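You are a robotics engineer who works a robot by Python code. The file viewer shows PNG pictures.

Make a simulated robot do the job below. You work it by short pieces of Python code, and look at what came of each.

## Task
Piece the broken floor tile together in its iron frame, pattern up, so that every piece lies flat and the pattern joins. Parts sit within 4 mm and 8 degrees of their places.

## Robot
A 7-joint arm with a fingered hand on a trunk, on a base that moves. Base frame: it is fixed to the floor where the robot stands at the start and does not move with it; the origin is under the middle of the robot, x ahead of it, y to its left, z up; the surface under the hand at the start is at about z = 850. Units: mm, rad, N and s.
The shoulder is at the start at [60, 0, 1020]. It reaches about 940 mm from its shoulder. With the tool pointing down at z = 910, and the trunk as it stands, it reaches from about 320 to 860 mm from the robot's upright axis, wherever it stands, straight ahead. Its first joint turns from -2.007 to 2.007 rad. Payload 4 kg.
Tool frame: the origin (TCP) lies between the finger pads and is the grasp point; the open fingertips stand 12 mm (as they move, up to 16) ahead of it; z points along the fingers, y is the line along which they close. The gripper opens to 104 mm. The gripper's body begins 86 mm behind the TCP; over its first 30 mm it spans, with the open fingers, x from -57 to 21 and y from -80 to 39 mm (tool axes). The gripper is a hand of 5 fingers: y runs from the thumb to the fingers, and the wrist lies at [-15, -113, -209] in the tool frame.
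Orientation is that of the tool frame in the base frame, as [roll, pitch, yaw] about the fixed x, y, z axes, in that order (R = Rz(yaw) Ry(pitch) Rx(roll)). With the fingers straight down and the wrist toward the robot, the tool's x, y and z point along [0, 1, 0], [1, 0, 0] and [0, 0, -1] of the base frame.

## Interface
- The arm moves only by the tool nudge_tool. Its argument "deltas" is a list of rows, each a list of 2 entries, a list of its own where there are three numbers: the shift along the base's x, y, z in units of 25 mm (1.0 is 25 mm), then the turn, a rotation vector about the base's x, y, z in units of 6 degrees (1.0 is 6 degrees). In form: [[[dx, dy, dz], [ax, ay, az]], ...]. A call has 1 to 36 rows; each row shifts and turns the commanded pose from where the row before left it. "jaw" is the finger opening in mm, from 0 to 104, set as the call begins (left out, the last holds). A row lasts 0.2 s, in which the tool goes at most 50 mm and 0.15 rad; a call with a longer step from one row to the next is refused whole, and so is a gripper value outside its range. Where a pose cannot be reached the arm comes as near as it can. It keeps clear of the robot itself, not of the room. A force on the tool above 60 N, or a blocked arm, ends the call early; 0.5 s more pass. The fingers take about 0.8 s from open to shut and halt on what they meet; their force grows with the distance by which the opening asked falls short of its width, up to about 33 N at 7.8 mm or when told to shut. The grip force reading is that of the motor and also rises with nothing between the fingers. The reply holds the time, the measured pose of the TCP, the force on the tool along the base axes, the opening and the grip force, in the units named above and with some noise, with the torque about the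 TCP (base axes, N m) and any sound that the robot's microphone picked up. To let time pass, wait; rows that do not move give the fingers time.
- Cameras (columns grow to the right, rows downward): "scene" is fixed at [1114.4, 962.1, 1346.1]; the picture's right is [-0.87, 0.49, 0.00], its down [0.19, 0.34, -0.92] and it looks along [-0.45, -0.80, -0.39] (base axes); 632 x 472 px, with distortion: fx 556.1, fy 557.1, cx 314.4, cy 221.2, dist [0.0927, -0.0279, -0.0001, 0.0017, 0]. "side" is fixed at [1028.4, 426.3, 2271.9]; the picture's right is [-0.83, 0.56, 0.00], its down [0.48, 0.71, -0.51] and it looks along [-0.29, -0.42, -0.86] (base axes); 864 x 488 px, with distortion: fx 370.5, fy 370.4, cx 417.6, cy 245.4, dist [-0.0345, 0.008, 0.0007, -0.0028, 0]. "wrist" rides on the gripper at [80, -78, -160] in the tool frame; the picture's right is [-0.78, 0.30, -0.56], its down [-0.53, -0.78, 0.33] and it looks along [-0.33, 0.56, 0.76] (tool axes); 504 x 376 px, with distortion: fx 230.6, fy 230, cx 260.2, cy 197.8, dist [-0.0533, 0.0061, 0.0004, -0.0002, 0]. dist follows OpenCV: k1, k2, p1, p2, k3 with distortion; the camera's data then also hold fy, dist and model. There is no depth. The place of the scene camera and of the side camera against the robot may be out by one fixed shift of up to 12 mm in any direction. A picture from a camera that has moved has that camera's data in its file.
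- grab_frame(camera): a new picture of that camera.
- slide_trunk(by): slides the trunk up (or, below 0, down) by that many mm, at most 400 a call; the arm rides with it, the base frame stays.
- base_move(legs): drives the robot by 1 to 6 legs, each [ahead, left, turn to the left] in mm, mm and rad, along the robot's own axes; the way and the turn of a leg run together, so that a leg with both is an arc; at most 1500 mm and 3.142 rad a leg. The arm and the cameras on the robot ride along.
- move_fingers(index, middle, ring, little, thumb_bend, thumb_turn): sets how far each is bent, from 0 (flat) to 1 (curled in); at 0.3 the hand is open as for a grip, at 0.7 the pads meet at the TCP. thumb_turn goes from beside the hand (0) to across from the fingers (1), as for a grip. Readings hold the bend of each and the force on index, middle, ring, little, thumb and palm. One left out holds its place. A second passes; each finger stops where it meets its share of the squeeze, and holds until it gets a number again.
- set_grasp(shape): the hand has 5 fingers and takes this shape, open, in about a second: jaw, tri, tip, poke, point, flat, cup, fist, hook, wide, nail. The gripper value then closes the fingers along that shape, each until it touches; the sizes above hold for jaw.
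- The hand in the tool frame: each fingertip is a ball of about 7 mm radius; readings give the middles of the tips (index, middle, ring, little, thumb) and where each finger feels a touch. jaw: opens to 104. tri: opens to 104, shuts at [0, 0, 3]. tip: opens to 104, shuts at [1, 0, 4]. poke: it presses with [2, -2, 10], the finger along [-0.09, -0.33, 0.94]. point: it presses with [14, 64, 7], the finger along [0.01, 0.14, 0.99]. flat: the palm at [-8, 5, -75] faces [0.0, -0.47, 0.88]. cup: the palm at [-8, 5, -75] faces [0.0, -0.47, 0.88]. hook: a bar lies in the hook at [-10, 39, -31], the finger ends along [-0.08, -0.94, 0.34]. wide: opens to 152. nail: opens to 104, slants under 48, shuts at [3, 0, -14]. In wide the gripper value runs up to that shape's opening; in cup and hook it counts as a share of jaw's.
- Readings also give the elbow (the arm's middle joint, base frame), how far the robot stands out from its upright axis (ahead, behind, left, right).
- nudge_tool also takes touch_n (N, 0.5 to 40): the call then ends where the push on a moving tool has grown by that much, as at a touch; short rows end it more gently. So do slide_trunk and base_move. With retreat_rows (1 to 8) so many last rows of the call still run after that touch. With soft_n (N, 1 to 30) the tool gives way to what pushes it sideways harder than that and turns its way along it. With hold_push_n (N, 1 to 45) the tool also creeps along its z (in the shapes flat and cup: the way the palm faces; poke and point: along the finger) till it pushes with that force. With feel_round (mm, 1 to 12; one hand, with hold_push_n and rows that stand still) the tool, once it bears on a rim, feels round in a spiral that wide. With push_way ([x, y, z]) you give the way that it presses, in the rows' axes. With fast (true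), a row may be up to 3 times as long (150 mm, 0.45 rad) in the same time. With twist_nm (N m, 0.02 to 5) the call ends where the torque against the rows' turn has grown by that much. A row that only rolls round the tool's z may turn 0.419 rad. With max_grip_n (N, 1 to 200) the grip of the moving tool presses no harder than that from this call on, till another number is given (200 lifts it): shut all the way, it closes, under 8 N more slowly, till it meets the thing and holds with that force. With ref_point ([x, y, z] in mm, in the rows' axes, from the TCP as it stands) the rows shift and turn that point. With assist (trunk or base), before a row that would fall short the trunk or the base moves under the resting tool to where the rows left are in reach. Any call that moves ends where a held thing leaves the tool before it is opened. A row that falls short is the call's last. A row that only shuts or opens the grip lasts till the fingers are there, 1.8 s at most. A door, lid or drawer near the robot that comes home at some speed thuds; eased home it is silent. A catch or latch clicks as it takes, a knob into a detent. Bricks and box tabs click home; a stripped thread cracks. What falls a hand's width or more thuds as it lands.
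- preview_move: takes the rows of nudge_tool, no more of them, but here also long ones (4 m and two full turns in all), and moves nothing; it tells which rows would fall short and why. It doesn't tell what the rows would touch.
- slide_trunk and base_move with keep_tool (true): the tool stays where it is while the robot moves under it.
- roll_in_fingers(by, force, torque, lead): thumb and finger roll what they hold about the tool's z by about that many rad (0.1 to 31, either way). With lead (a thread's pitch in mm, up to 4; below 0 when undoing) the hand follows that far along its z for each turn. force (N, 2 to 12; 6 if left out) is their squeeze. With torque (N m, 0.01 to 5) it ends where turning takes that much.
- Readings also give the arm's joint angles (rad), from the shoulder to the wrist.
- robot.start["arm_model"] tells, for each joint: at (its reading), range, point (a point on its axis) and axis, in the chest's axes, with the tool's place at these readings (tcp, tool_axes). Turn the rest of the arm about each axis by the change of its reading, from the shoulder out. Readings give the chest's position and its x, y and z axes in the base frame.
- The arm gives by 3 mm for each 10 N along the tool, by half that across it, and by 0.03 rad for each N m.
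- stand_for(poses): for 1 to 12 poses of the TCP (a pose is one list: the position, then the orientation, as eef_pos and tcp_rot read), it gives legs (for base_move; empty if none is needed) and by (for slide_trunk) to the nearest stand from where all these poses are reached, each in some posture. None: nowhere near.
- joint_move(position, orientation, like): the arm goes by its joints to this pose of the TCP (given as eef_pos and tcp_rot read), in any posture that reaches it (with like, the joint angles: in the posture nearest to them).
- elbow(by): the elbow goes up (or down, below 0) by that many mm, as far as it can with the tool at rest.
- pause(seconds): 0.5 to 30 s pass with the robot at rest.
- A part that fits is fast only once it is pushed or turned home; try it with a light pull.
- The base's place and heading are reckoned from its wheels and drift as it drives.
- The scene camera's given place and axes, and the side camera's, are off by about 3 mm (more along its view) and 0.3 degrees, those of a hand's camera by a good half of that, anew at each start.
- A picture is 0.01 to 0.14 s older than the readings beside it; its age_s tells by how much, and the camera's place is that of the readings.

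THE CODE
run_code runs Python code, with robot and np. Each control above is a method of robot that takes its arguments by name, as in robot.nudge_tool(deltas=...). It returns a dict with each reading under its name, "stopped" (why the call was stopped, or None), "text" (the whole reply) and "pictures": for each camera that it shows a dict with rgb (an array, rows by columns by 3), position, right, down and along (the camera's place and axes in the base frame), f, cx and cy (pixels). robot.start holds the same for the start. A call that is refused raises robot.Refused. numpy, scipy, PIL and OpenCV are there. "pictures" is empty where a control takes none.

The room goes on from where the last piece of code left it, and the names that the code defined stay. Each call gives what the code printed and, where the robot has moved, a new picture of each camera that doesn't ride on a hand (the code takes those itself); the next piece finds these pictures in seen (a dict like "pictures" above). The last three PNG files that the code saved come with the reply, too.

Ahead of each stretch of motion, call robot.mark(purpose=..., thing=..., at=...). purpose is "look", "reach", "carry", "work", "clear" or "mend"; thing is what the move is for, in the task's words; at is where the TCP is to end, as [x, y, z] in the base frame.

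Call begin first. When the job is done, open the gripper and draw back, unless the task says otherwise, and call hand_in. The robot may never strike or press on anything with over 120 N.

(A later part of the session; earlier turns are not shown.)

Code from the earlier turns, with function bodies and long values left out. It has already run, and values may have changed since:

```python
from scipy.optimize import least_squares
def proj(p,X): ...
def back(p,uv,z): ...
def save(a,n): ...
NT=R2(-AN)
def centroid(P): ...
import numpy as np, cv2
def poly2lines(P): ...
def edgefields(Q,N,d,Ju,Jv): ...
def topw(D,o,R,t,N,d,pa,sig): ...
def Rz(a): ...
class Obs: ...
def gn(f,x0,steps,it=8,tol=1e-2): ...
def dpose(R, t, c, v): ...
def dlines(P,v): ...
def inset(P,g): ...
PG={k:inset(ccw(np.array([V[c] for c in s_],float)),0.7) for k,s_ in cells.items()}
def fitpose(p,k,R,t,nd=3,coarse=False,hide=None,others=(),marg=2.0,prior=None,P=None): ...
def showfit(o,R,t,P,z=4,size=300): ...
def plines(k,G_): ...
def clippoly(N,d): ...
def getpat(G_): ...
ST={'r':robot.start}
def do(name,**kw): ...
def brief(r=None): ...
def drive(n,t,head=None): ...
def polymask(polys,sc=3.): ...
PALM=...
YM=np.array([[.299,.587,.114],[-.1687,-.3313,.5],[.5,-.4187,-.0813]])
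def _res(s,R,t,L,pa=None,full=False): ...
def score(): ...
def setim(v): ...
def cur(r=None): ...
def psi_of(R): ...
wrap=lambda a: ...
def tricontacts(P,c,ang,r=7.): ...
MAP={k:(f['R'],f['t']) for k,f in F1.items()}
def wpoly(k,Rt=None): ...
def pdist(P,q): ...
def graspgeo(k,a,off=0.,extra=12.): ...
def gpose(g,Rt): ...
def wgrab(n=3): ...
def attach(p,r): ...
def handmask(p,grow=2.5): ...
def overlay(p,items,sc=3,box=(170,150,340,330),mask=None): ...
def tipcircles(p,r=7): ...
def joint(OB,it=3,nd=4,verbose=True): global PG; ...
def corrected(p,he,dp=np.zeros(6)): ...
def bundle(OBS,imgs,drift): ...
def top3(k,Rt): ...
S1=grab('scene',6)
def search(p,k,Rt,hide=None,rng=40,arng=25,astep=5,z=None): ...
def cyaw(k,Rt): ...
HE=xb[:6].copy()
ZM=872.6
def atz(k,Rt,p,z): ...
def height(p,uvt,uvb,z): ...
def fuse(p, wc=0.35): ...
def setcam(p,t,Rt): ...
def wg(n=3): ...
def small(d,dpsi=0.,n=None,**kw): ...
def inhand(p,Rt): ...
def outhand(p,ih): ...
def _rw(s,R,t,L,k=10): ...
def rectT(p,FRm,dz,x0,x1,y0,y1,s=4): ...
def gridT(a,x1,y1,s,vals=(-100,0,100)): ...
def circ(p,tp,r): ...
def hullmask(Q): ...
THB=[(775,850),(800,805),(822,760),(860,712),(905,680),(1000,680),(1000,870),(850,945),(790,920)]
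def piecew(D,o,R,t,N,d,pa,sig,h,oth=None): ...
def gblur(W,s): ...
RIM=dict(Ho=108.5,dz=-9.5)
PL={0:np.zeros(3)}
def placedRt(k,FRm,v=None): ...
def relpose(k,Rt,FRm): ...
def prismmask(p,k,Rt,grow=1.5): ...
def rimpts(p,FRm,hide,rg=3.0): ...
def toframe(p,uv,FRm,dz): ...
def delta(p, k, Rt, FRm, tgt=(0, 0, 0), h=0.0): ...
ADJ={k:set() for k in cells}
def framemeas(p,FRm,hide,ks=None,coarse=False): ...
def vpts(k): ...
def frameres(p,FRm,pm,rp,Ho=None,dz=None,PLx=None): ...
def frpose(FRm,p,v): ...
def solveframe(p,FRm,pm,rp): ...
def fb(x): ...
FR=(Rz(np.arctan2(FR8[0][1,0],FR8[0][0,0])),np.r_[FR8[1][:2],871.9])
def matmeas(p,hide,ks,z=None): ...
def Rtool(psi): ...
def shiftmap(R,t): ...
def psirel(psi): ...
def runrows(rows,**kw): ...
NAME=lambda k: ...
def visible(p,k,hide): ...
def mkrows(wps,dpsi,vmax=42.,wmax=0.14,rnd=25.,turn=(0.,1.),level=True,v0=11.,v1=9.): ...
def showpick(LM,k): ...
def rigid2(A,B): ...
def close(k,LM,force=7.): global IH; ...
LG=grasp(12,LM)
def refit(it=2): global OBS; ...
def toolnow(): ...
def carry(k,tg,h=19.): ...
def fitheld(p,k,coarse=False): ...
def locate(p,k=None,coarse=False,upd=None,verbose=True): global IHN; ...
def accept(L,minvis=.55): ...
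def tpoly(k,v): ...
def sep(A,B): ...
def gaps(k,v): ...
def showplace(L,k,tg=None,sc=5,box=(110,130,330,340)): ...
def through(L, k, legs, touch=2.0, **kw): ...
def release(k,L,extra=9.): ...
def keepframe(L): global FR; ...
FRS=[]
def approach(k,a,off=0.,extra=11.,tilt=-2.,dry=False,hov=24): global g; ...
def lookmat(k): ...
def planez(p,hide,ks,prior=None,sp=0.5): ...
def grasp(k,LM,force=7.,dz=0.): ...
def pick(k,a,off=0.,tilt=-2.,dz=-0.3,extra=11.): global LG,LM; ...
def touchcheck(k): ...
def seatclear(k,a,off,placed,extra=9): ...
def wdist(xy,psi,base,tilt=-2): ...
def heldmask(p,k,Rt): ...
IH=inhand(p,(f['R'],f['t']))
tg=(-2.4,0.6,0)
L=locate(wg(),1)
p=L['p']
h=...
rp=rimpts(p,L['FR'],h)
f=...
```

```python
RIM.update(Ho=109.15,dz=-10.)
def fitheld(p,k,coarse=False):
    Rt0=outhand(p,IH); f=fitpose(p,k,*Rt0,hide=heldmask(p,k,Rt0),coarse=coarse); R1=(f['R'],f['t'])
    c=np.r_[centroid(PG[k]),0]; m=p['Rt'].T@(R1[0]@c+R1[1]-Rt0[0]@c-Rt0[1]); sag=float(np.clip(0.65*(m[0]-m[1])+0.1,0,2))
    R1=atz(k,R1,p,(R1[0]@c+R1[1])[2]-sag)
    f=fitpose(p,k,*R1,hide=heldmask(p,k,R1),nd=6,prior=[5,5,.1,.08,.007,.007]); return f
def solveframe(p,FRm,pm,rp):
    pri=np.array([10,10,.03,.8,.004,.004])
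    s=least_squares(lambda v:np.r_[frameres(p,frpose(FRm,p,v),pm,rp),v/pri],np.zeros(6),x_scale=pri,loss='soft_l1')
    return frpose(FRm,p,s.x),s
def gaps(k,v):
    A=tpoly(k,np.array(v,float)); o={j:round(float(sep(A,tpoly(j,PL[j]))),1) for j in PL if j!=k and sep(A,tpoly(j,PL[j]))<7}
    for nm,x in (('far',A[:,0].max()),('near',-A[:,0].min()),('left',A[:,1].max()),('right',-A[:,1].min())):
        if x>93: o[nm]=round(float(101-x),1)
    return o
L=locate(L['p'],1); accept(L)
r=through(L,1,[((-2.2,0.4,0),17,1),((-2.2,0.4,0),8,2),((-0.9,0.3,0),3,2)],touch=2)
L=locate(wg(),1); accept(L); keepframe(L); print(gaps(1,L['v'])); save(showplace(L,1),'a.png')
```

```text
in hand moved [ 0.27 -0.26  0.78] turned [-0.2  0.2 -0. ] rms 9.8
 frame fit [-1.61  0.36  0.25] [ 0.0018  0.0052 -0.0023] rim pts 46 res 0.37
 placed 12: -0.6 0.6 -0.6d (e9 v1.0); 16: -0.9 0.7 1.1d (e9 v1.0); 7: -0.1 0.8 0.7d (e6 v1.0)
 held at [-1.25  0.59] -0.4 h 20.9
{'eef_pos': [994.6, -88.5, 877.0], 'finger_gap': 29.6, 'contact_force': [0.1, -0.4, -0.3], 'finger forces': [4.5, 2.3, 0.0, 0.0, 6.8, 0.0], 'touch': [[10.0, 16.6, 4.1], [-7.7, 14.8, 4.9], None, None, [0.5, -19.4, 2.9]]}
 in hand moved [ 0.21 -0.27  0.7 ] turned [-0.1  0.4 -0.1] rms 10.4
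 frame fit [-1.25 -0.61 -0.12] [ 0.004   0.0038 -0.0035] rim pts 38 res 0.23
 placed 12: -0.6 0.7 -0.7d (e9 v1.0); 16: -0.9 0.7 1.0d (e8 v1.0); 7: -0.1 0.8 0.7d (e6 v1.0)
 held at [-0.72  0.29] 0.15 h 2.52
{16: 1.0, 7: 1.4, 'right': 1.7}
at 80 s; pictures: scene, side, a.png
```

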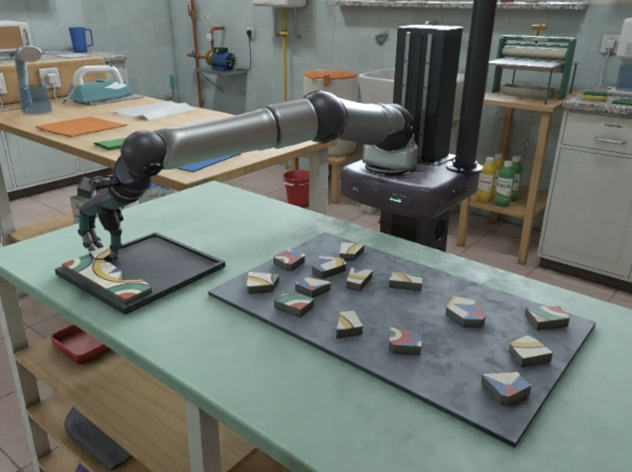

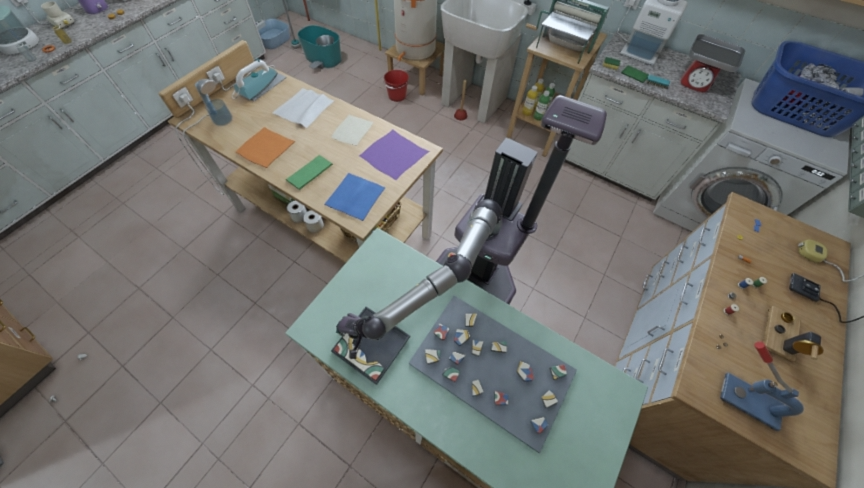

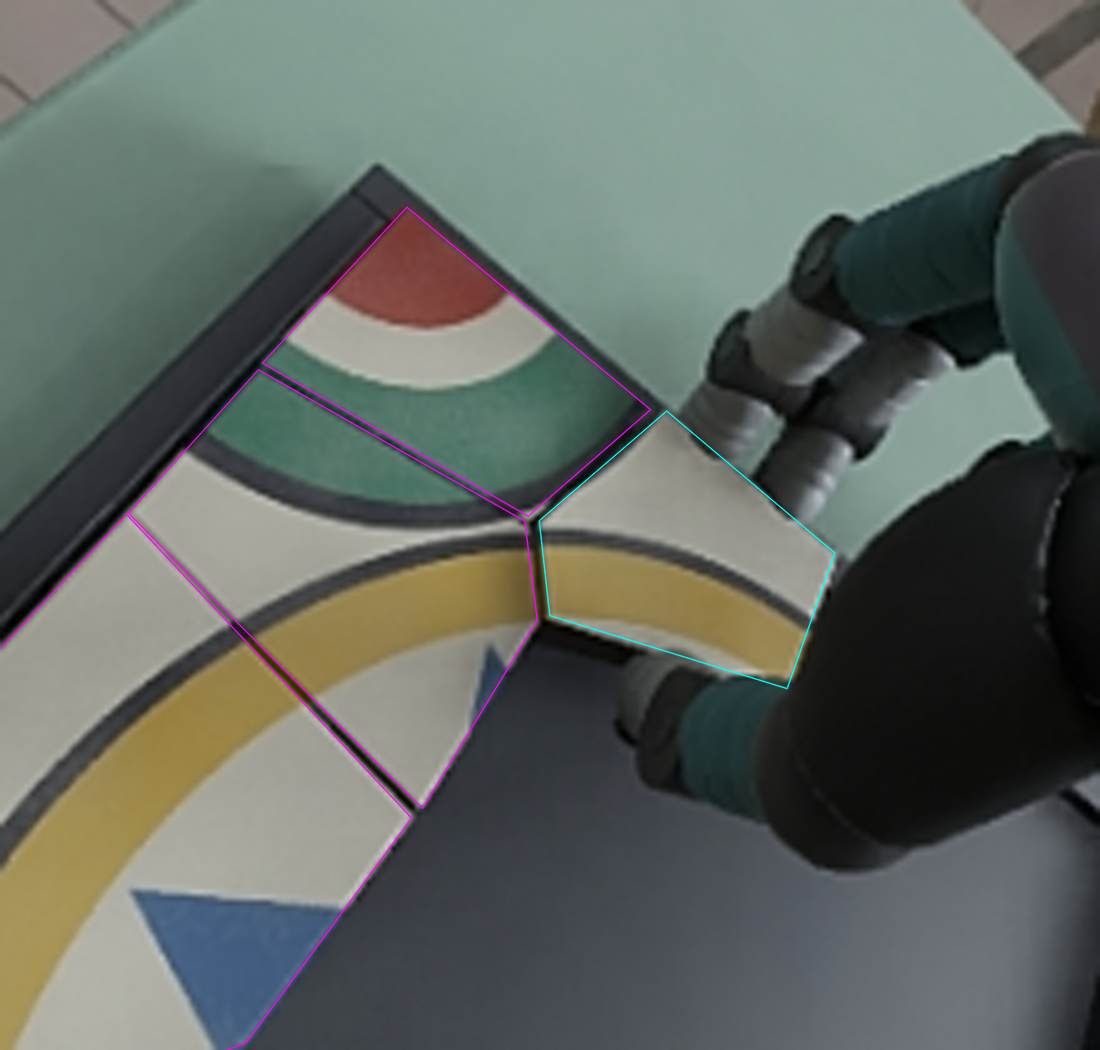

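```python
r=through(L,1,[((-0.1,-0.1,0),0.3,2)],touch=1.8)
L=locate(wg(),1); accept(L); print(gaps(1,L['v']))
if min(gaps(1,L['v']).values())>-0.4 and L['h']<2.5:
    L2=release(1,L); save(showplace(L2,1),'a.png')
```

```text
{'eef_pos': [995.0, -88.9, 875.6], 'finger_gap': 29.6, 'contact_force': [-1.1, 0.0, -0.7], 'finger forces': [4.5, 2.2, 0.1, 0.0, 6.9, 0.0], 'touch': [[10.1, 17.6, 4.1], [-8.0, 15.1, 4.5], None, None, [1.8, -19.6, 2.6]]}
 in hand moved [ 0.07 -0.3   0.58] turned [0.4 0.5 0.1] rms 11.5
 frame fit [-1.49 -0.93  0.08] [ 0.0035  0.0006 -0.0024] rim pts 36 res 0.58
 placed 12: -0.7 0.7 -0.6d (e9 v1.0); 16: -0.6 0.8 0.5d (e9 v0.9); 7: -0.3 0.7 0.5d (e6 v1.0)
 held at [-0.1   0.12] -0.01 h 1.07
{16: 1.0, 7: 0.7, 'right': 1.6}
 frame fit [-1.54 -0.9   0.11] [ 0.0036  0.0005 -0.0019] rim pts 36 res 0.18
 placed 12: -0.7 0.7 -0.7d (e9 v1.0); 16: -0.6 0.8 0.4d (e10 v1.0); 7: -0.3 0.6 0.6d (e7 v1.0); 1: 0.4 0.4 0.5d (e8 v1.0)
 release shift [0.46 0.32] 0.5 {16: 0.5, 7: 0.4, 'right': 1.7}
at 82 s; pictures: scene, side, a.png
```

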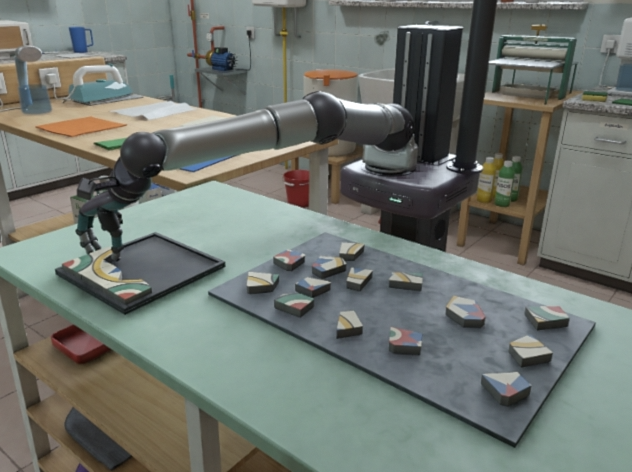

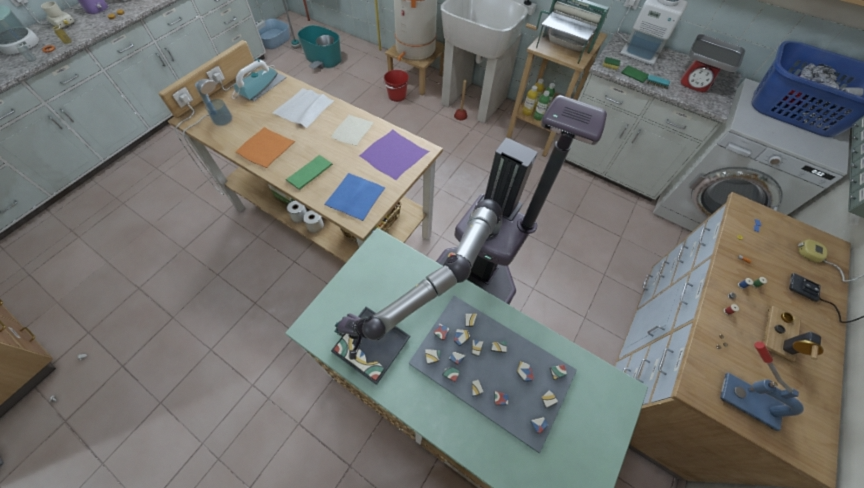

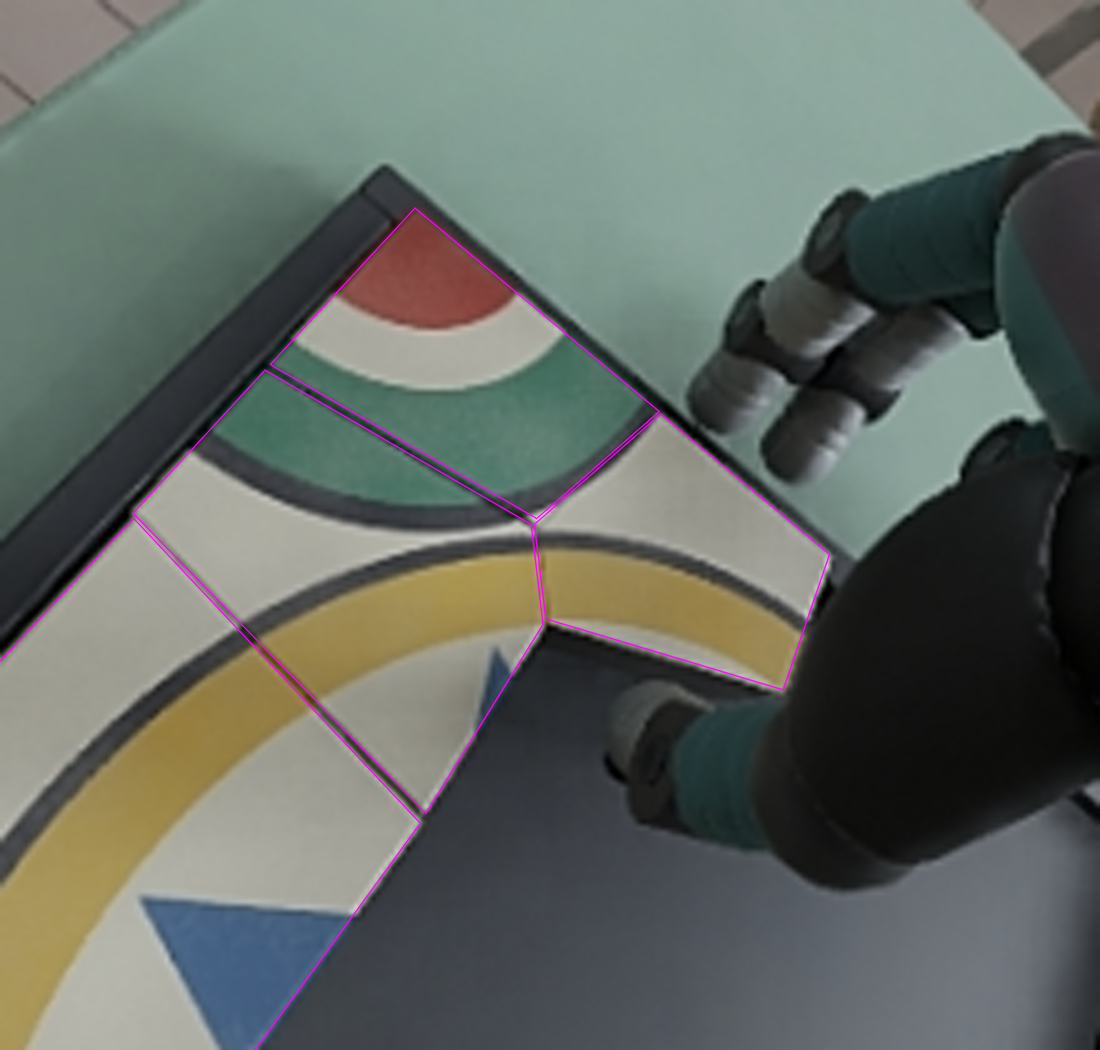

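```python
def fitheld(p,k,coarse=False):
    Rt0=outhand(p,IH); f=fitpose(p,k,*Rt0,hide=heldmask(p,k,Rt0),coarse=coarse); R1=(f['R'],f['t'])
    c=np.r_[centroid(PG[k]),0]; m=p['Rt'].T@(R1[0]@c+R1[1]-Rt0[0]@c-Rt0[1]); sag=float(np.clip(0.25*(m[0]-m[1]),0,2))
    R1=atz(k,R1,p,(R1[0]@c+R1[1])[2]-sag)
    f=fitpose(p,k,*R1,hide=heldmask(p,k,R1),nd=6,prior=[5,5,.1,.08,.007,.007]); return f
keepframe(L2); FRold=FR
p,R=cur(); e=np.r_[p[:2]+NT.T@np.array([-60,30]),ZM+62]
robot.mark(purpose='clear',thing=NAME(1),at=e.tolist())
r=runrows(mkrows([np.r_[p[:2],ZM+50],e],np.radians(22),turn=(.28,1),rnd=25))
robot.mark(purpose='reach',thing=NAME(17),at=cyaw(17,MAP[17])[:3].tolist())
off=np.array(ST['r']['chest position'][:2])-np.array(ST['r']['robot x, y, heading'][:2])
b=NT@(NT.T@np.array([134,-115])-off); r=drive(b[0],b[1]); brief(); print(NT@np.array(r['chest position'][:2]))
p=wg(); hd=handmask(p)
Rt,s=search(p,12,placedRt(12,FR),hd,rng=20,arng=5); print(s,cyaw(12,Rt)-cyaw(12,placedRt(12,FR)))
dd=(cyaw(12,Rt)-cyaw(12,placedRt(12,FR)))[:3]; FR=(FR[0],FR[1]+dd)
L=locate(p); FRS.clear(); keepframe(L); L=locate(p); FRS.clear(); keepframe(L); print(FR[1]-FRold[1],np.degrees(np.arctan2(FR[0][1,0],FR[0][0,0])-np.arctan2(FRold[0][1,0],FRold[0][0,0])))
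save(overlay(p,[(top3(j,placedRt(j,L['FR'])),(255,0,255)) for j in PL],3,(0,0,504,376)),'a.png')
```

```text
{'time': 85.2, 'eef_pos': [878.3, 51.6, 934.4], 'tcp_rot': [3.108, 0.001, 0.923], 'contact_force': [0.7, 0.9, 0.4], 'finger_gap': 44.1, 'grasp_force': 0.0, 'finger forces': [0.0, 0.0, 0.0, 0.0, 0.1, 0.1], 'joint angles': [-0.368, 0.963, -0.946, 1.178, 0.302, 0.782, 0.744], 'robot x, y, heading': [171.0, -62.2, 0.366], 'chest position': [168.3, -57.8, 1020.3]}
[ 135.00164922 -115.93224188]
0.9624097203088423 [ 0. -2.  0.  0.]
 frame fit [ 0.87 -0.43 -0.17] [-0.0018 -0.003   0.0019] rim pts 42 res 0.34
 placed 0: 0.1 0.0 0.0d (e7 v1.0); 12: -0.7 0.6 -0.6d (e7 v1.0); 16: -0.3 0.7 0.5d (e8 v1.0); 7: -0.1 0.3 0.5d (e8 v1.0)
 frame fit [ 0.   -0.   -0.02] [-0.0001 -0.003   0.0018] rim pts 42 res 0.34
 placed 0: 0.1 0.0 0.0d (e7 v1.0); 12: -0.7 0.6 -0.6d (e7 v1.0); 16: -0.3 0.7 0.5d (e8 v1.0); 7: -0.1 0.3 0.5d (e8 v1.0)
[ 0.7298921  -2.55285241 -0.18843861] -0.10759024713080602
at 85 s; pictures: scene, side, a.png
```

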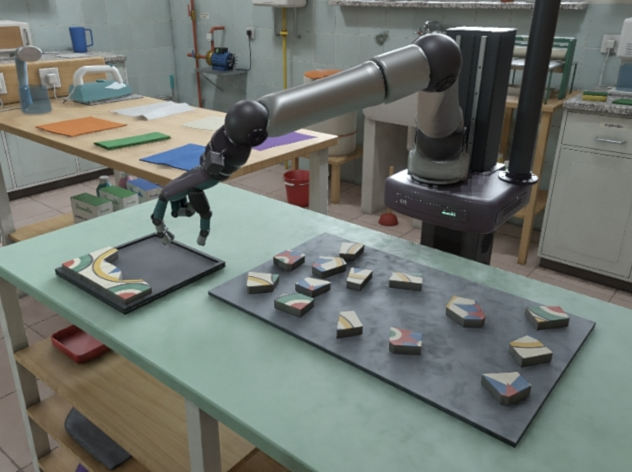

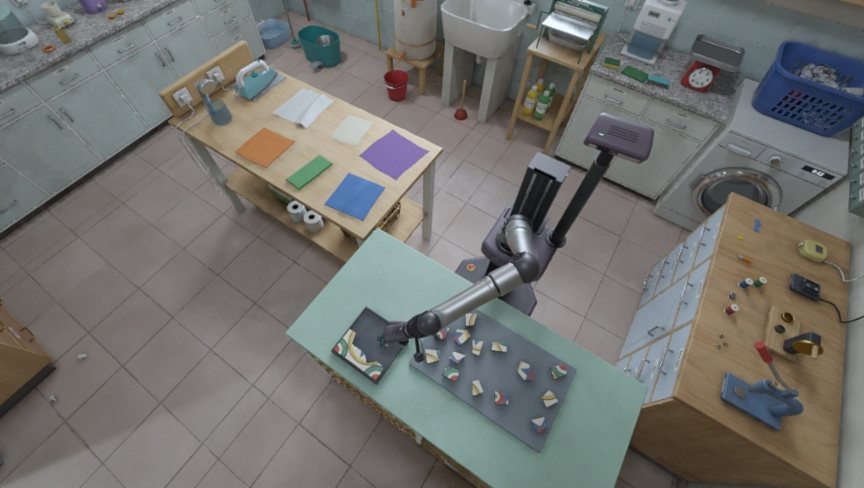

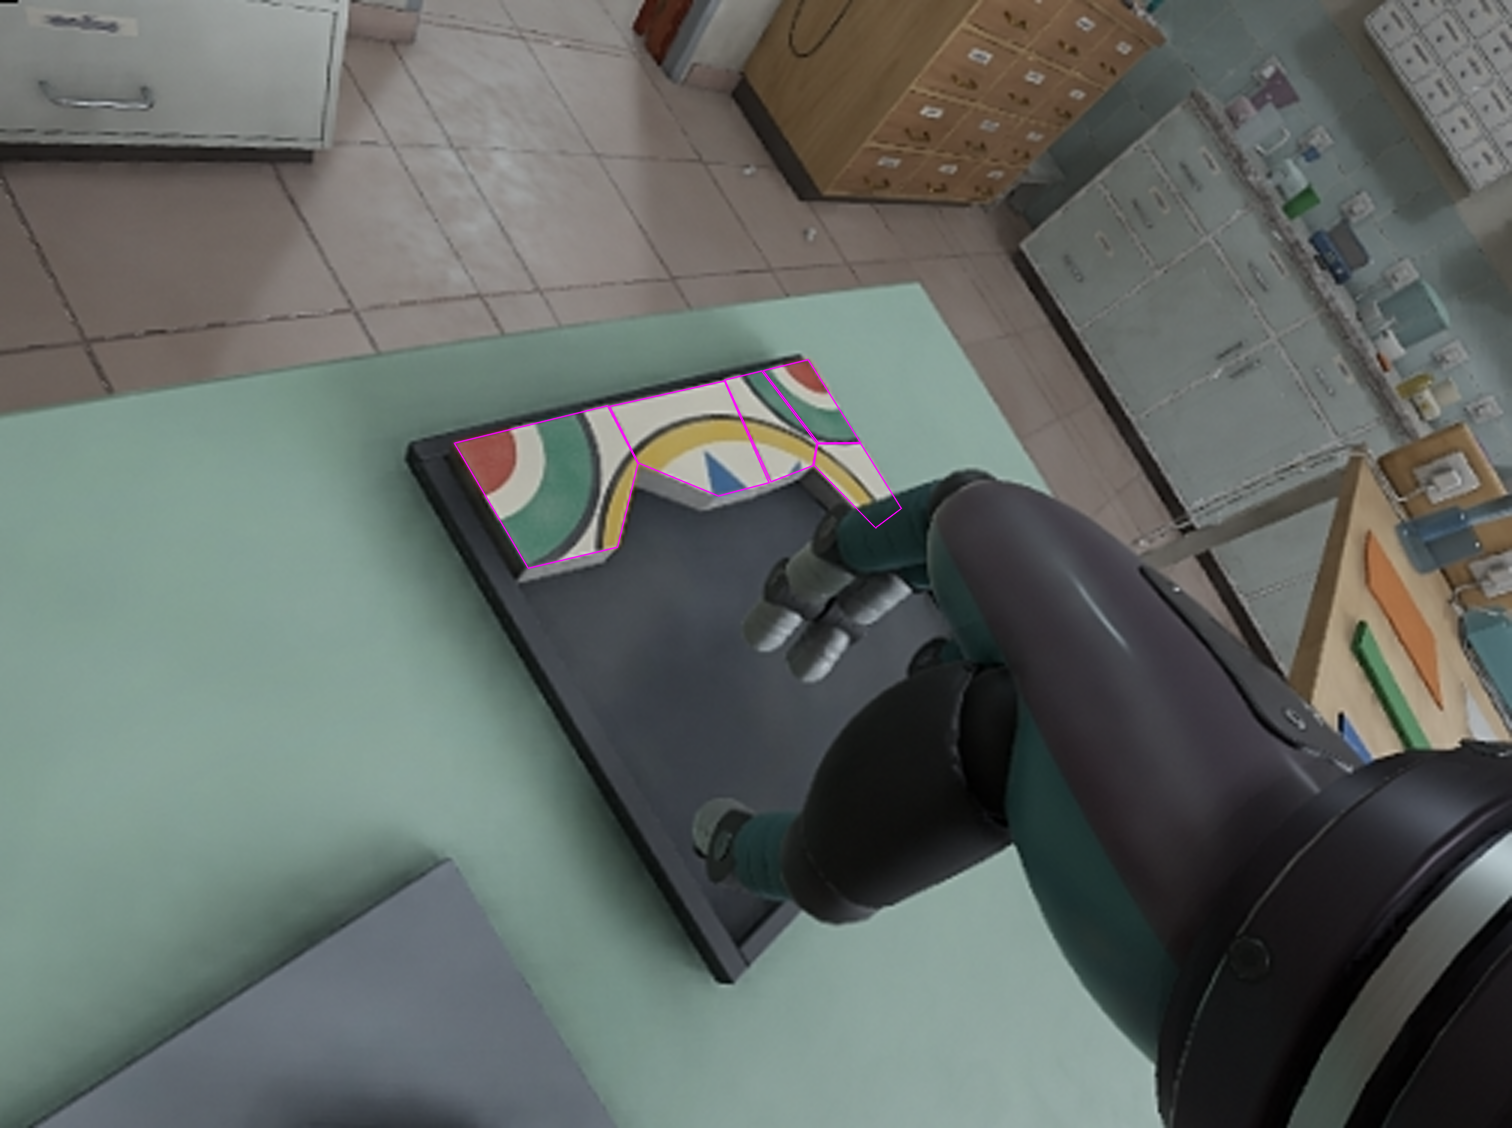

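```python
dR=Rz(np.arctan2(FR[0][1,0],FR[0][0,0])-np.arctan2(FRold[0][1,0],FRold[0][0,0])); dt=FR[1]-dR@FRold[1]; dt[2]=0; shiftmap(dR,dt)
pick(17,358,0,dz=0.7)
if LG: print(touchcheck(17))
```

```text
piece 17 w 45.0 open 57.9 clear 32.2 turn 22 yaw -37
found 17 match 0.9 rms 4.2 moved [-2.9  1.8  0.   0.8]
 others [(18, [-1.3, 0.9])] 
 plane 872.5 [[872.6, 0.5], [871.7, 0.8], [873.1, 1.1]]
 clear now 32.0
descend [ -2.4   2.4 -22.9] 0.8
{'eef_pos': [527.2, 515.9, 875.3], 'finger_gap': 40.3, 'grasp_force': 7.2, 'finger forces': [3.2, 2.8, 0.1, 0.0, 6.3, 0.0], 'mean force': [-0.12, -0.05, 0.41], 'touch': [[8.7, 22.5, 4.3], [-8.9, 22.6, 4.2], None, None, [1.5, -23.4, 3.0]]} [[8.6, 29.5, 4.6], [-8.7, 27.2, 4.0], [0.0, -27.6, 2.5]]
 at grip moved [ 3.  -0.8  0.  -1.6] rms 8.1 plane 872.67 [[872.6, 0.4], [873.6, 0.9]] TCP over top 2.43
[(-3.8, -1.0), (-1.3, -1.0), (3.3, -1.4)]
at 93 s; pictures: scene, side, a.png
```

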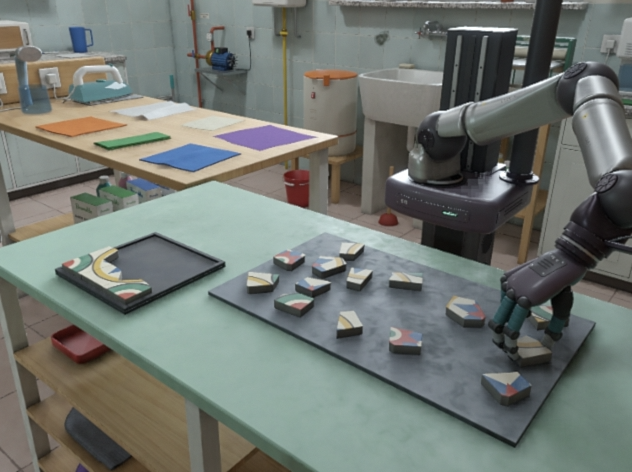

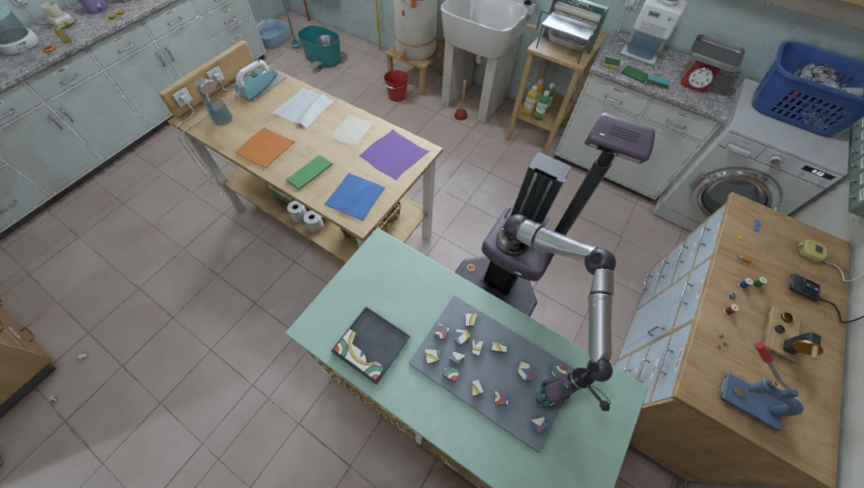

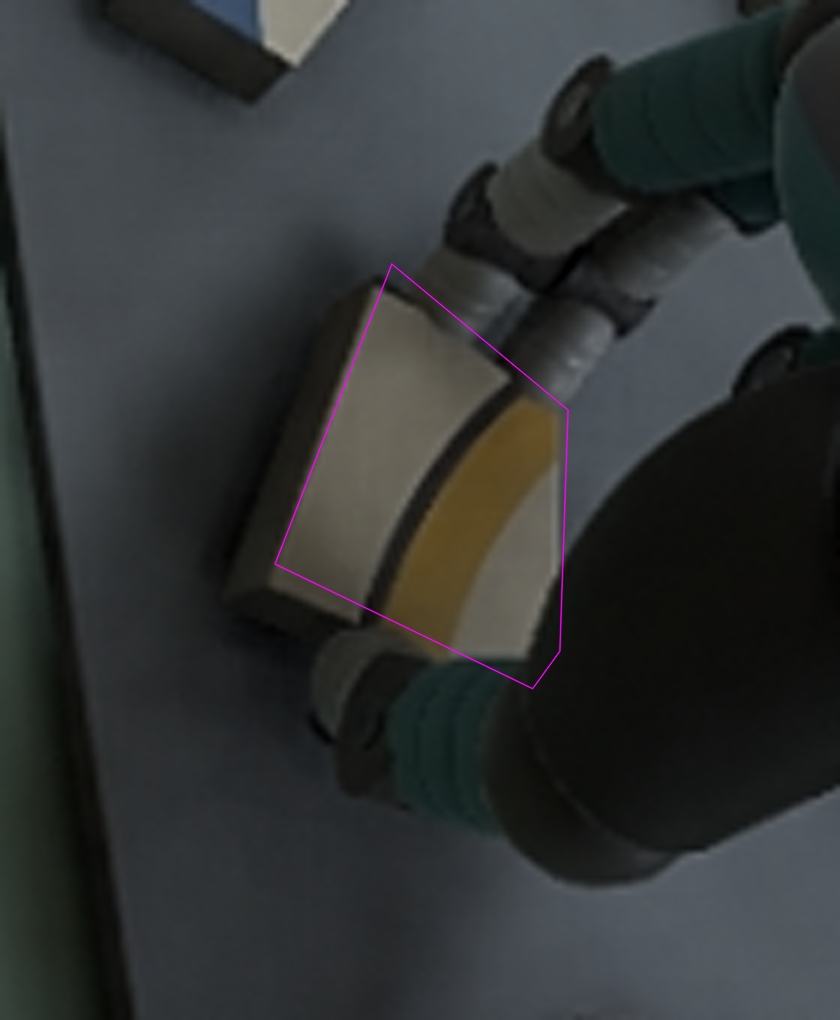

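```python
def heldmask(p,k,Rt):
    tp=p['tips']; ty=tp[4][1]; up=max(0,(ty+33))*1.6
    m=polymask([PALM,THB])|hullmask(np.r_[circ(p,[0,ty,3],7.0),circ(p,[0,ty-5,-16],9.0),np.array([(790,818-up),(800,915)])/3])
    fing=hullmask(np.r_[circ(p,[8.5,tp[0][1],4],7),circ(p,[-9,tp[1][1],4],7),np.array([(845,490),(930,470),(930,585),(880,620)])/3])
    inside=hullmask(proj(p,np.c_[inset(PG[k],-1.2),np.zeros(len(PG[k]))]@Rt[0].T+Rt[1]))
    return m|(fing&~inside)
def multifit(p,k,Rt,offs=((0,0),(0,1.3),(0,-1.3)),show=False):
    c=centroid(PG[k]); res=[]
    for ox,oy in offs:
        d=p['Rt']@np.array([ox,oy,0]); R1=dpose(*Rt,c,[d[0],d[1],0])
        for _ in range(3):
            f=fitpose(p,k,*R1,hide=heldmask(p,k,R1),marg=2.5); R1=(f['R'],f['t'])
            if np.abs(f['v'][:2]).max()<0.25: break
        o=f['o']; r=np.sqrt(((o.res(*R1,poly2lines(PG[k]),full=True)-o.I)[o.m]**2).mean(1)); f['cost']=float(np.log(1+(r/8)**2).mean()); res.append(f)
        if show: print('  start',ox,oy,np.round(cyaw(k,R1)-cyaw(k,Rt),2),round(f['rms'],1),round(f['cost'],3))
    return min(res,key=lambda f:f['cost'])
p=LG['p']; Rt=atz(17,MAP[17],p,872.55); f=multifit(p,17,Rt,offs=((0,0),(0,1.3),(0,-1.3),(0,3)),show=True); Rt=(f['R'],f['t']); IH=inhand(p,Rt); print(touchcheck(17),p['tcp'][2]-872.55)
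save(overlay(p,[(top3(17,Rt),(255,0,255))],6,(180,160,320,330)),'a.png'); save(showfit(f['o'],*Rt,PG[17],size=330),'b.png')
def close(k,LM,force=7.):
    global IH
    r=do('nudge_tool',deltas=small([0,0,0],0,1),jaw=0,max_grip_n=force)
    print({x:r.get(x) for x in ('finger_gap','finger forces','mean force')})
    p=wg(); hd=handmask(p); vs=[]; old=cyaw(k,MAP[k]); dd=[]
    for j in LM['vs']:
        if visible(p,j,hd)>900:
            f2=fitpose(p,j,*MAP[j],hide=hd,coarse=True)
            if f2 and f2['rms']<11: dd.append((cyaw(j,(f2['R'],f2['t']))-cyaw(j,MAP[j]))[:3]); MAP[j]=(f2['R'],f2['t']); vs.append(j)
    z,zs=planez(p,hd,vs,prior=0.5*(ZM+LM['z']),sp=0.4)
    Rt=(MAP[k][0],MAP[k][1]+(np.median(dd,0) if dd else 0))
    f=multifit(p,k,atz(k,Rt,p,z)); Rt=(f['R'],f['t']); IH=inhand(p,Rt); tc=touchcheck(k)
    print(' at grip moved',np.round(cyaw(k,Rt)-old,1),'rms',round(f['rms'],1),'plane',round(z,2),len(zs),'TCP over top',round(p['tcp'][2]-z,2),'touch',tc)
    return dict(p=p,Rt=Rt,z=z,ok=f['rms']<14 and min(r['finger forces'][i] for i in (0,1,4))>0.8 and max(abs(t[0]) for t in tc)<2.3 and p['tcp'][2]-z<4.0)
def fitheld(p,k,coarse=False):
    Rt0=outhand(p,IH); f=multifit(p,k,Rt0,offs=((0,0),(0,-1.))); R1=(f['R'],f['t'])
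    c=np.r_[centroid(PG[k]),0]; m=p['Rt'].T@(R1[0]@c+R1[1]-Rt0[0]@c-Rt0[1]); sag=float(np.clip(0.25*(m[0]-m[1]),0,2))
    R1=atz(k,R1,p,(R1[0]@c+R1[1])[2]-sag)
    return fitpose(p,k,*R1,hide=heldmask(p,k,R1),nd=6,prior=[5,5,.1,.08,.007,.007],marg=2.5)
```

```text
start 0 0 [0.82 0.29 0.   0.08] 5.0 0.199
  start 0 1.3 [0.9  0.26 0.   0.04] 5.1 0.197
  start 0 -1.3 [0.82 0.29 0.   0.07] 5.0 0.199
  start 0 3 [0.91 0.26 0.   0.05] 5.1 0.203
[(-1.3, -0.9), (0.8, -0.9), (1.0, -1.3)] 2.5504729968796482
at 93 s; pictures: a.png, b.png
```

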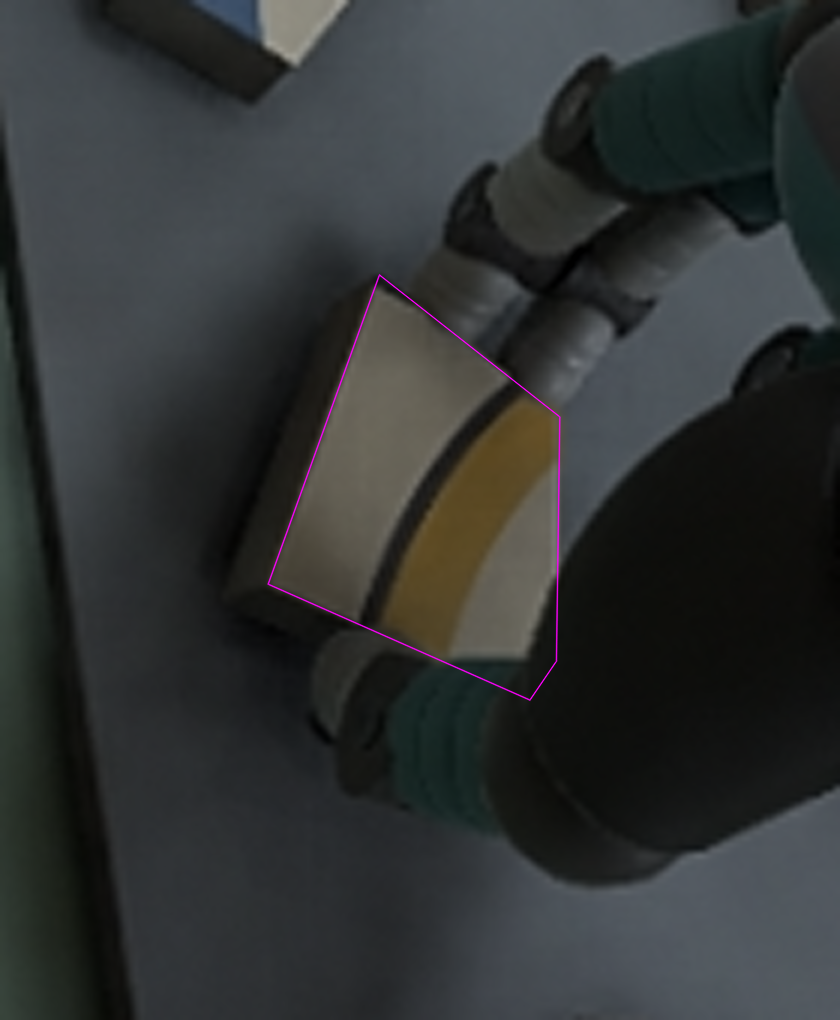

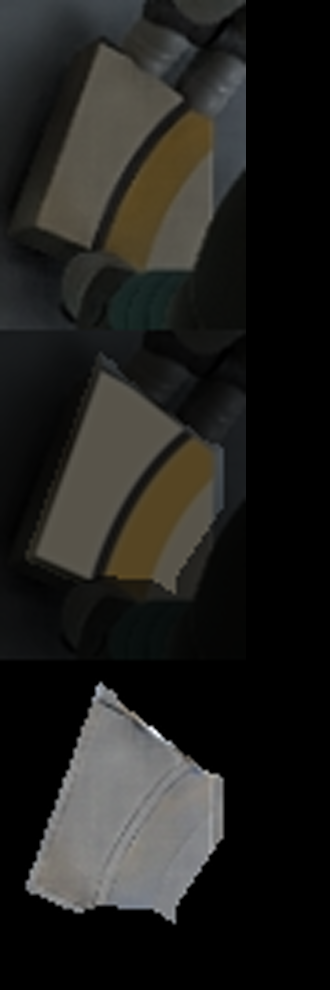

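```python
def hover(k,tg):
    global L
    r=carry(k,tg); print({x:r.get(x) for x in ('eef_pos','finger_gap','finger forces','joint angles')})
    L=locate(wg(),k); accept(L); keepframe(L); print(gaps(k,L['v']),gaps(k,tg),'TCP over tops',round(tcph(L),1)); save(showplace(L,k),'a.png')
def tcph(L): return float((L['FR'][0].T@(L['p']['tcp']-L['FR'][1]))[2])
hover(17,(-2.5,-1.0,0))
```

```text
carry turn 33 to yaw -2
{'eef_pos': [932.8, 57.1, 895.8], 'finger_gap': 40.5, 'finger forces': [4.0, 2.8, 0.0, 0.1, 6.9, 0.0], 'joint angles': [0.281, 0.913, -0.051, 1.047, 0.4, 0.55, -0.538]}
 in hand moved [ 0.54 -0.59  0.35] turned [0.3 0.3 0.1] rms 9.4
 frame fit [ 0.73 -0.82  0.11] [-0.0009 -0.001  -0.0005] rim pts 12 res 0.58
 placed 0: 0.5 0.3 0.1d (e6 v0.2)
 held at [-3.2  -0.16] 0.11 h 20.52
{0: 4.3, 'left': 1.6} {0: 3.4, 'left': 2.5} TCP over tops 23.4
at 98 s; pictures: scene, side, a.png
```

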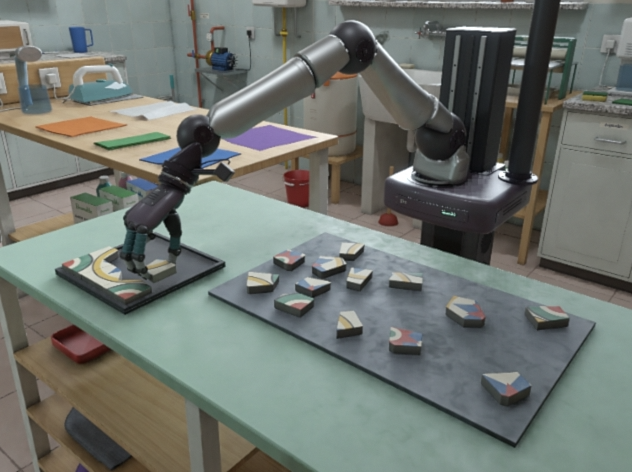

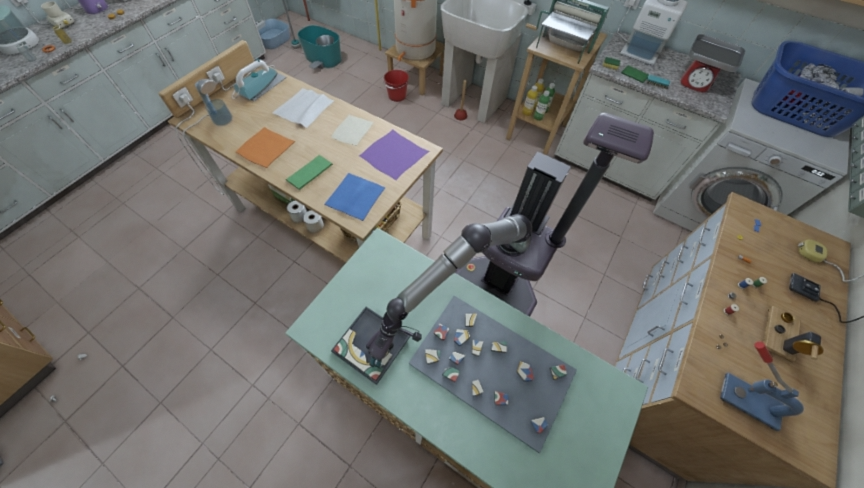

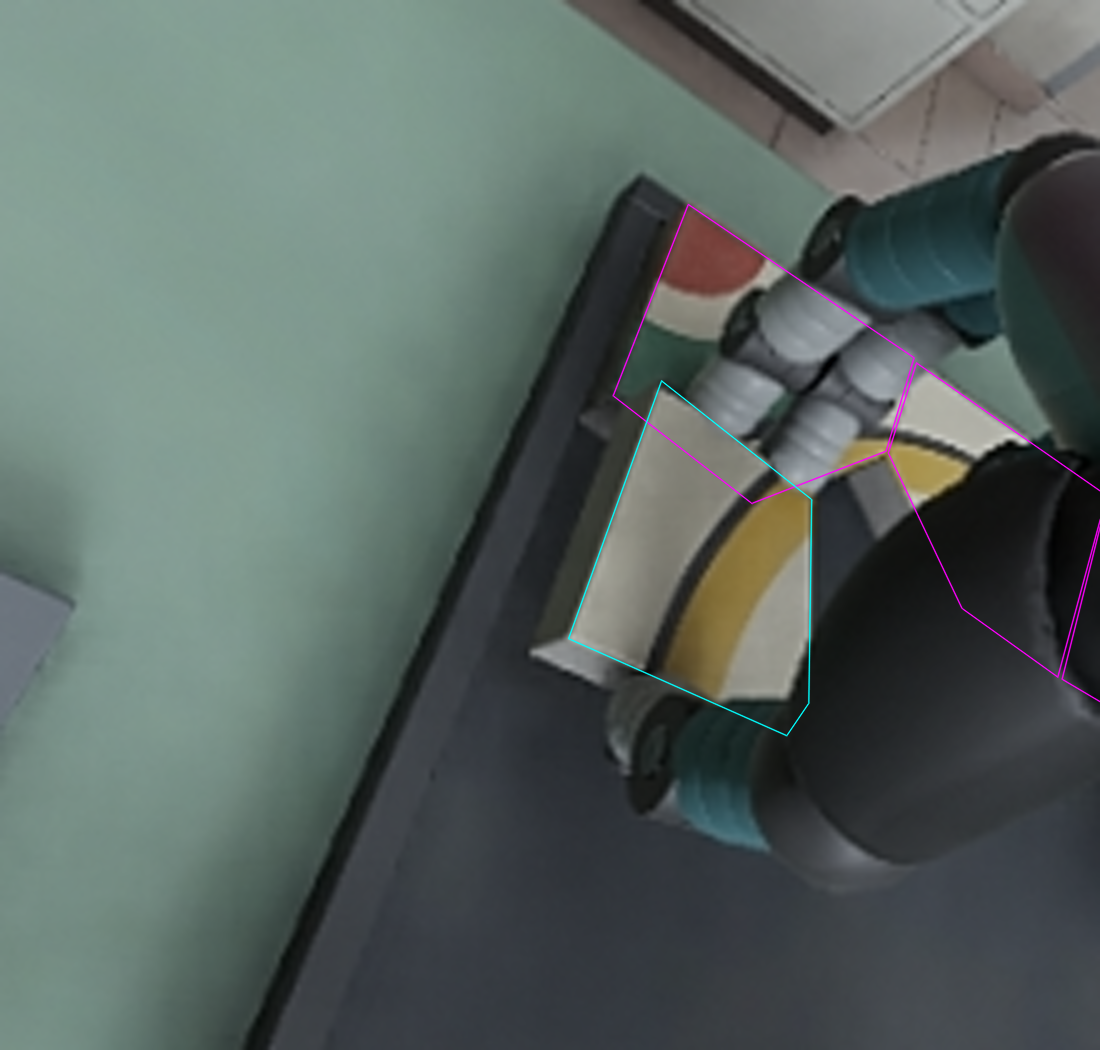

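```python
RIM['db']=-20.
PALM2=[(925,505),(935,478),(965,465),(1000,475),(1100,505),(1350,740),(1512,730),(1512,1128),(1150,1128),(1140,1040),(1000,860),(850,940),(785,905),(775,850),(800,795),(822,750),(860,705),(905,675),(905,645),(935,630),(925,590)]
def handmask(p,grow=1.6):
    tp=p['tips']; m=polymask([PALM2])
    for i,x in ((0,8.5),(1,-9)):
        y=tp[i][1]; mid=[x,y+14,-11]; kn=[x+1,0.45*y+43,-35]
        m|=hullmask(np.r_[circ(p,[x,y,4],7+grow),circ(p,mid,8+grow)])|hullmask(np.r_[circ(p,mid,8+grow),circ(p,kn,8.5+grow)])|hullmask(np.r_[circ(p,kn,8.5+grow),np.array([(930,478),(930,570)])/3])
    ty=tp[4][1]; up=max(0,(ty+33))*1.6
    return m|hullmask(np.r_[circ(p,[0,ty,3],7.5+grow),circ(p,[0,ty-6,-17],9.5+grow),np.array([(790,815-up),(815,935),(770,935+min(0,-(ty+38)*2.2))])/3])
def rimpts(p,FRm,hide,rg=3.0):
    Yl=((p['rgb']@YM[0]).astype(np.float32).clip(1)/150)**2.2; gr=(p['rgb'][...,1]-0.5*(p['rgb'][...,0]+p['rgb'][...,2])).astype(np.float32)
    cl=FRm[0].T@(p['position']-FRm[1]); out=[]; ss=np.arange(-rg-1.5,rg+1.51,.1)
    for n in np.array([(1,0),(0,1),(-1,0),(0,-1)],float):
        tn=np.array([-n[1],n[0]]); outside=cl[:2]@n>RIM['Ho']; dz=RIM['db'] if outside else RIM['dz']
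        for a in np.arange(-102,103,4.):
            Q=n*(RIM['Ho']+ss[:,None,None])+tn*(a+np.array([-1.5,-.5,.5,1.5])[None,:,None])
            uv=proj(p,np.concatenate([Q,np.full(Q.shape[:2]+(1,),dz)],-1)@FRm[0].T+FRm[1]).astype(np.float32)
            if uv.min()<3 or uv[...,0].max()>500 or uv[...,1].max()>372: continue
            if hide[np.round(uv[...,1]).astype(int),np.round(uv[...,0]).astype(int)].any(): continue
            y=cv2.remap(Yl,uv[...,0],uv[...,1],cv2.INTER_LINEAR).mean(1); g_=cv2.remap(gr,uv[...,0],uv[...,1],cv2.INTER_LINEAR).mean(1)
            lo,hi=y[:25].min(),y[-10:].mean()
            if hi<2*lo or g_[-10:].mean()<g_[:10].mean()+4: continue
            dy=np.convolve(np.gradient(np.sqrt(y)),np.ones(7)/7,'same'); i=8+dy[8:-8].argmax(); j0,j1=max(i-13,0),min(i+13,len(y)-1); mid=(y[j0]+y[j1])/2
            s=np.interp(mid,np.maximum.accumulate(y[j0:j1+1]),ss[j0:j1+1])
            X=FRm[0]@np.r_[n*(RIM['Ho']+s)+tn*a,dz]+FRm[1]; out.append((n,proj(p,X),s,a,outside))
    return out
def frameres(p,FRm,pm,rp):
    r=[np.zeros(0)]
    for k,f in pm.items():
        uv=proj(p,vpts(k)@f['R'].T+f['t']); Rk,tk=placedRt(k,FRm)
        sg=np.hypot(0.22,3*np.hypot(*f['sd'][:2]))/min(1,f['vis']+.3)**2*f.get('loose',1)
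        r.append(((proj(p,vpts(k)@Rk.T+tk)-uv)/sg).ravel())
    for ins,dz,sg in ((False,RIM['dz'],.45),(True,RIM['db'],.8)):
        q=[x for x in rp if x[4]==ins]
        if q: Q=toframe(p,[x[1] for x in q],FRm,dz); r.append(((Q*np.array([x[0] for x in q])).sum(1)-RIM['Ho'])/sg)
    return np.concatenate(r)
# foot line in the well-located picture taken after the drive
pp=[o for o in [globals().get('p_drive')] if o]
hd=handmask(L['p']); save(overlay(L['p'],[],5,(170,130,340,340),hd),'b.png')
rp=rimpts(L['p'],L['FR'],hd|prismmask(L['p'],17,L['Rt'],2))
for n in ((1,0),(0,1),(0,-1),(-1,0)): print(n,[(int(x[3]),round(float(x[2]),1)) for x in rp if tuple(x[0])==n])
# table height from the mat: mat top is 14 under the pieces' tops
X=back(L['p'],[(110+(641+.5)/5-.5,130+(176+.5)/5-.5)],L['FR'][1][2]-10)[0]; print('rim corner',L['FR'][0].T@(X-L['FR'][1]))
for nm,(ut,ub) in {'scene far-left':((750,845),(750,893)),'scene near-left':((1748,372),(1752,418)),'scene far-right':((52,440),(56,488))}.items():
    cv=lambda u:(50+(u[0]+.5)/10-.5,225+(u[1]+.5)/10-.5); print(nm,height(S1,cv(ut),cv(ub),862))
```

```text
(1, 0) [(86, 0.2), (90, 0.1), (98, -0.1), (102, -0.1)]
(0, 1) [(-102, 0.9), (-98, 0.7), (-94, 0.6), (-90, 0.7), (-86, 0.7), (-82, 0.6), (-78, 0.8), (-74, 0.8), (-70, 0.7), (-66, 0.8), (-62, 0.7), (-58, 0.7), (-54, 0.7), (-50, 0.4), (-46, 0.7), (-42, 0.7), (-38, 0.7), (-34, 0.8), (-30, 0.6), (-26, 0.7), (-22, 0.5), (-18, 0.7), (-14, 0.7), (-10, 0.7), (-6, 0.6), (-2, 0.6), (2, 0.6), (6, 0.6), (10, 0.7), (14, 0.6), (18, 0.5), (22, 0.7), (26, 0.6), (30, 0.6), (34, 0.6), (38, 0.6), (42, 0.5), (46, 0.6), (50, 0.6), (54, 0.6), (58, 0.6), (62, 0.5), (66, 0.6), (70, 0.6), (74, 0.6), (78, 0.5), (82, 0.5)]
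(0, -1) [(-42, 0.2), (-38, 0.1), (-34, -0.1), (-30, -0.2), (-26, -0.4), (-22, -0.5), (-18, -0.7), (-14, -0.9), (-10, -1.1), (-6, -1.3), (-2, 0.2)]
(-1, 0) []
rim corner [107.89565802 109.07125411  -9.89634274]
scene far-left (np.float64(8.799999999999986), np.float64(0.6932845303992098))
scene near-left (np.float64(9.799999999999983), np.float64(0.08706560216821245))
scene far-right (np.float64(9.699999999999983), np.float64(0.5516441049298297))
at 98 s; pictures: b.png
```

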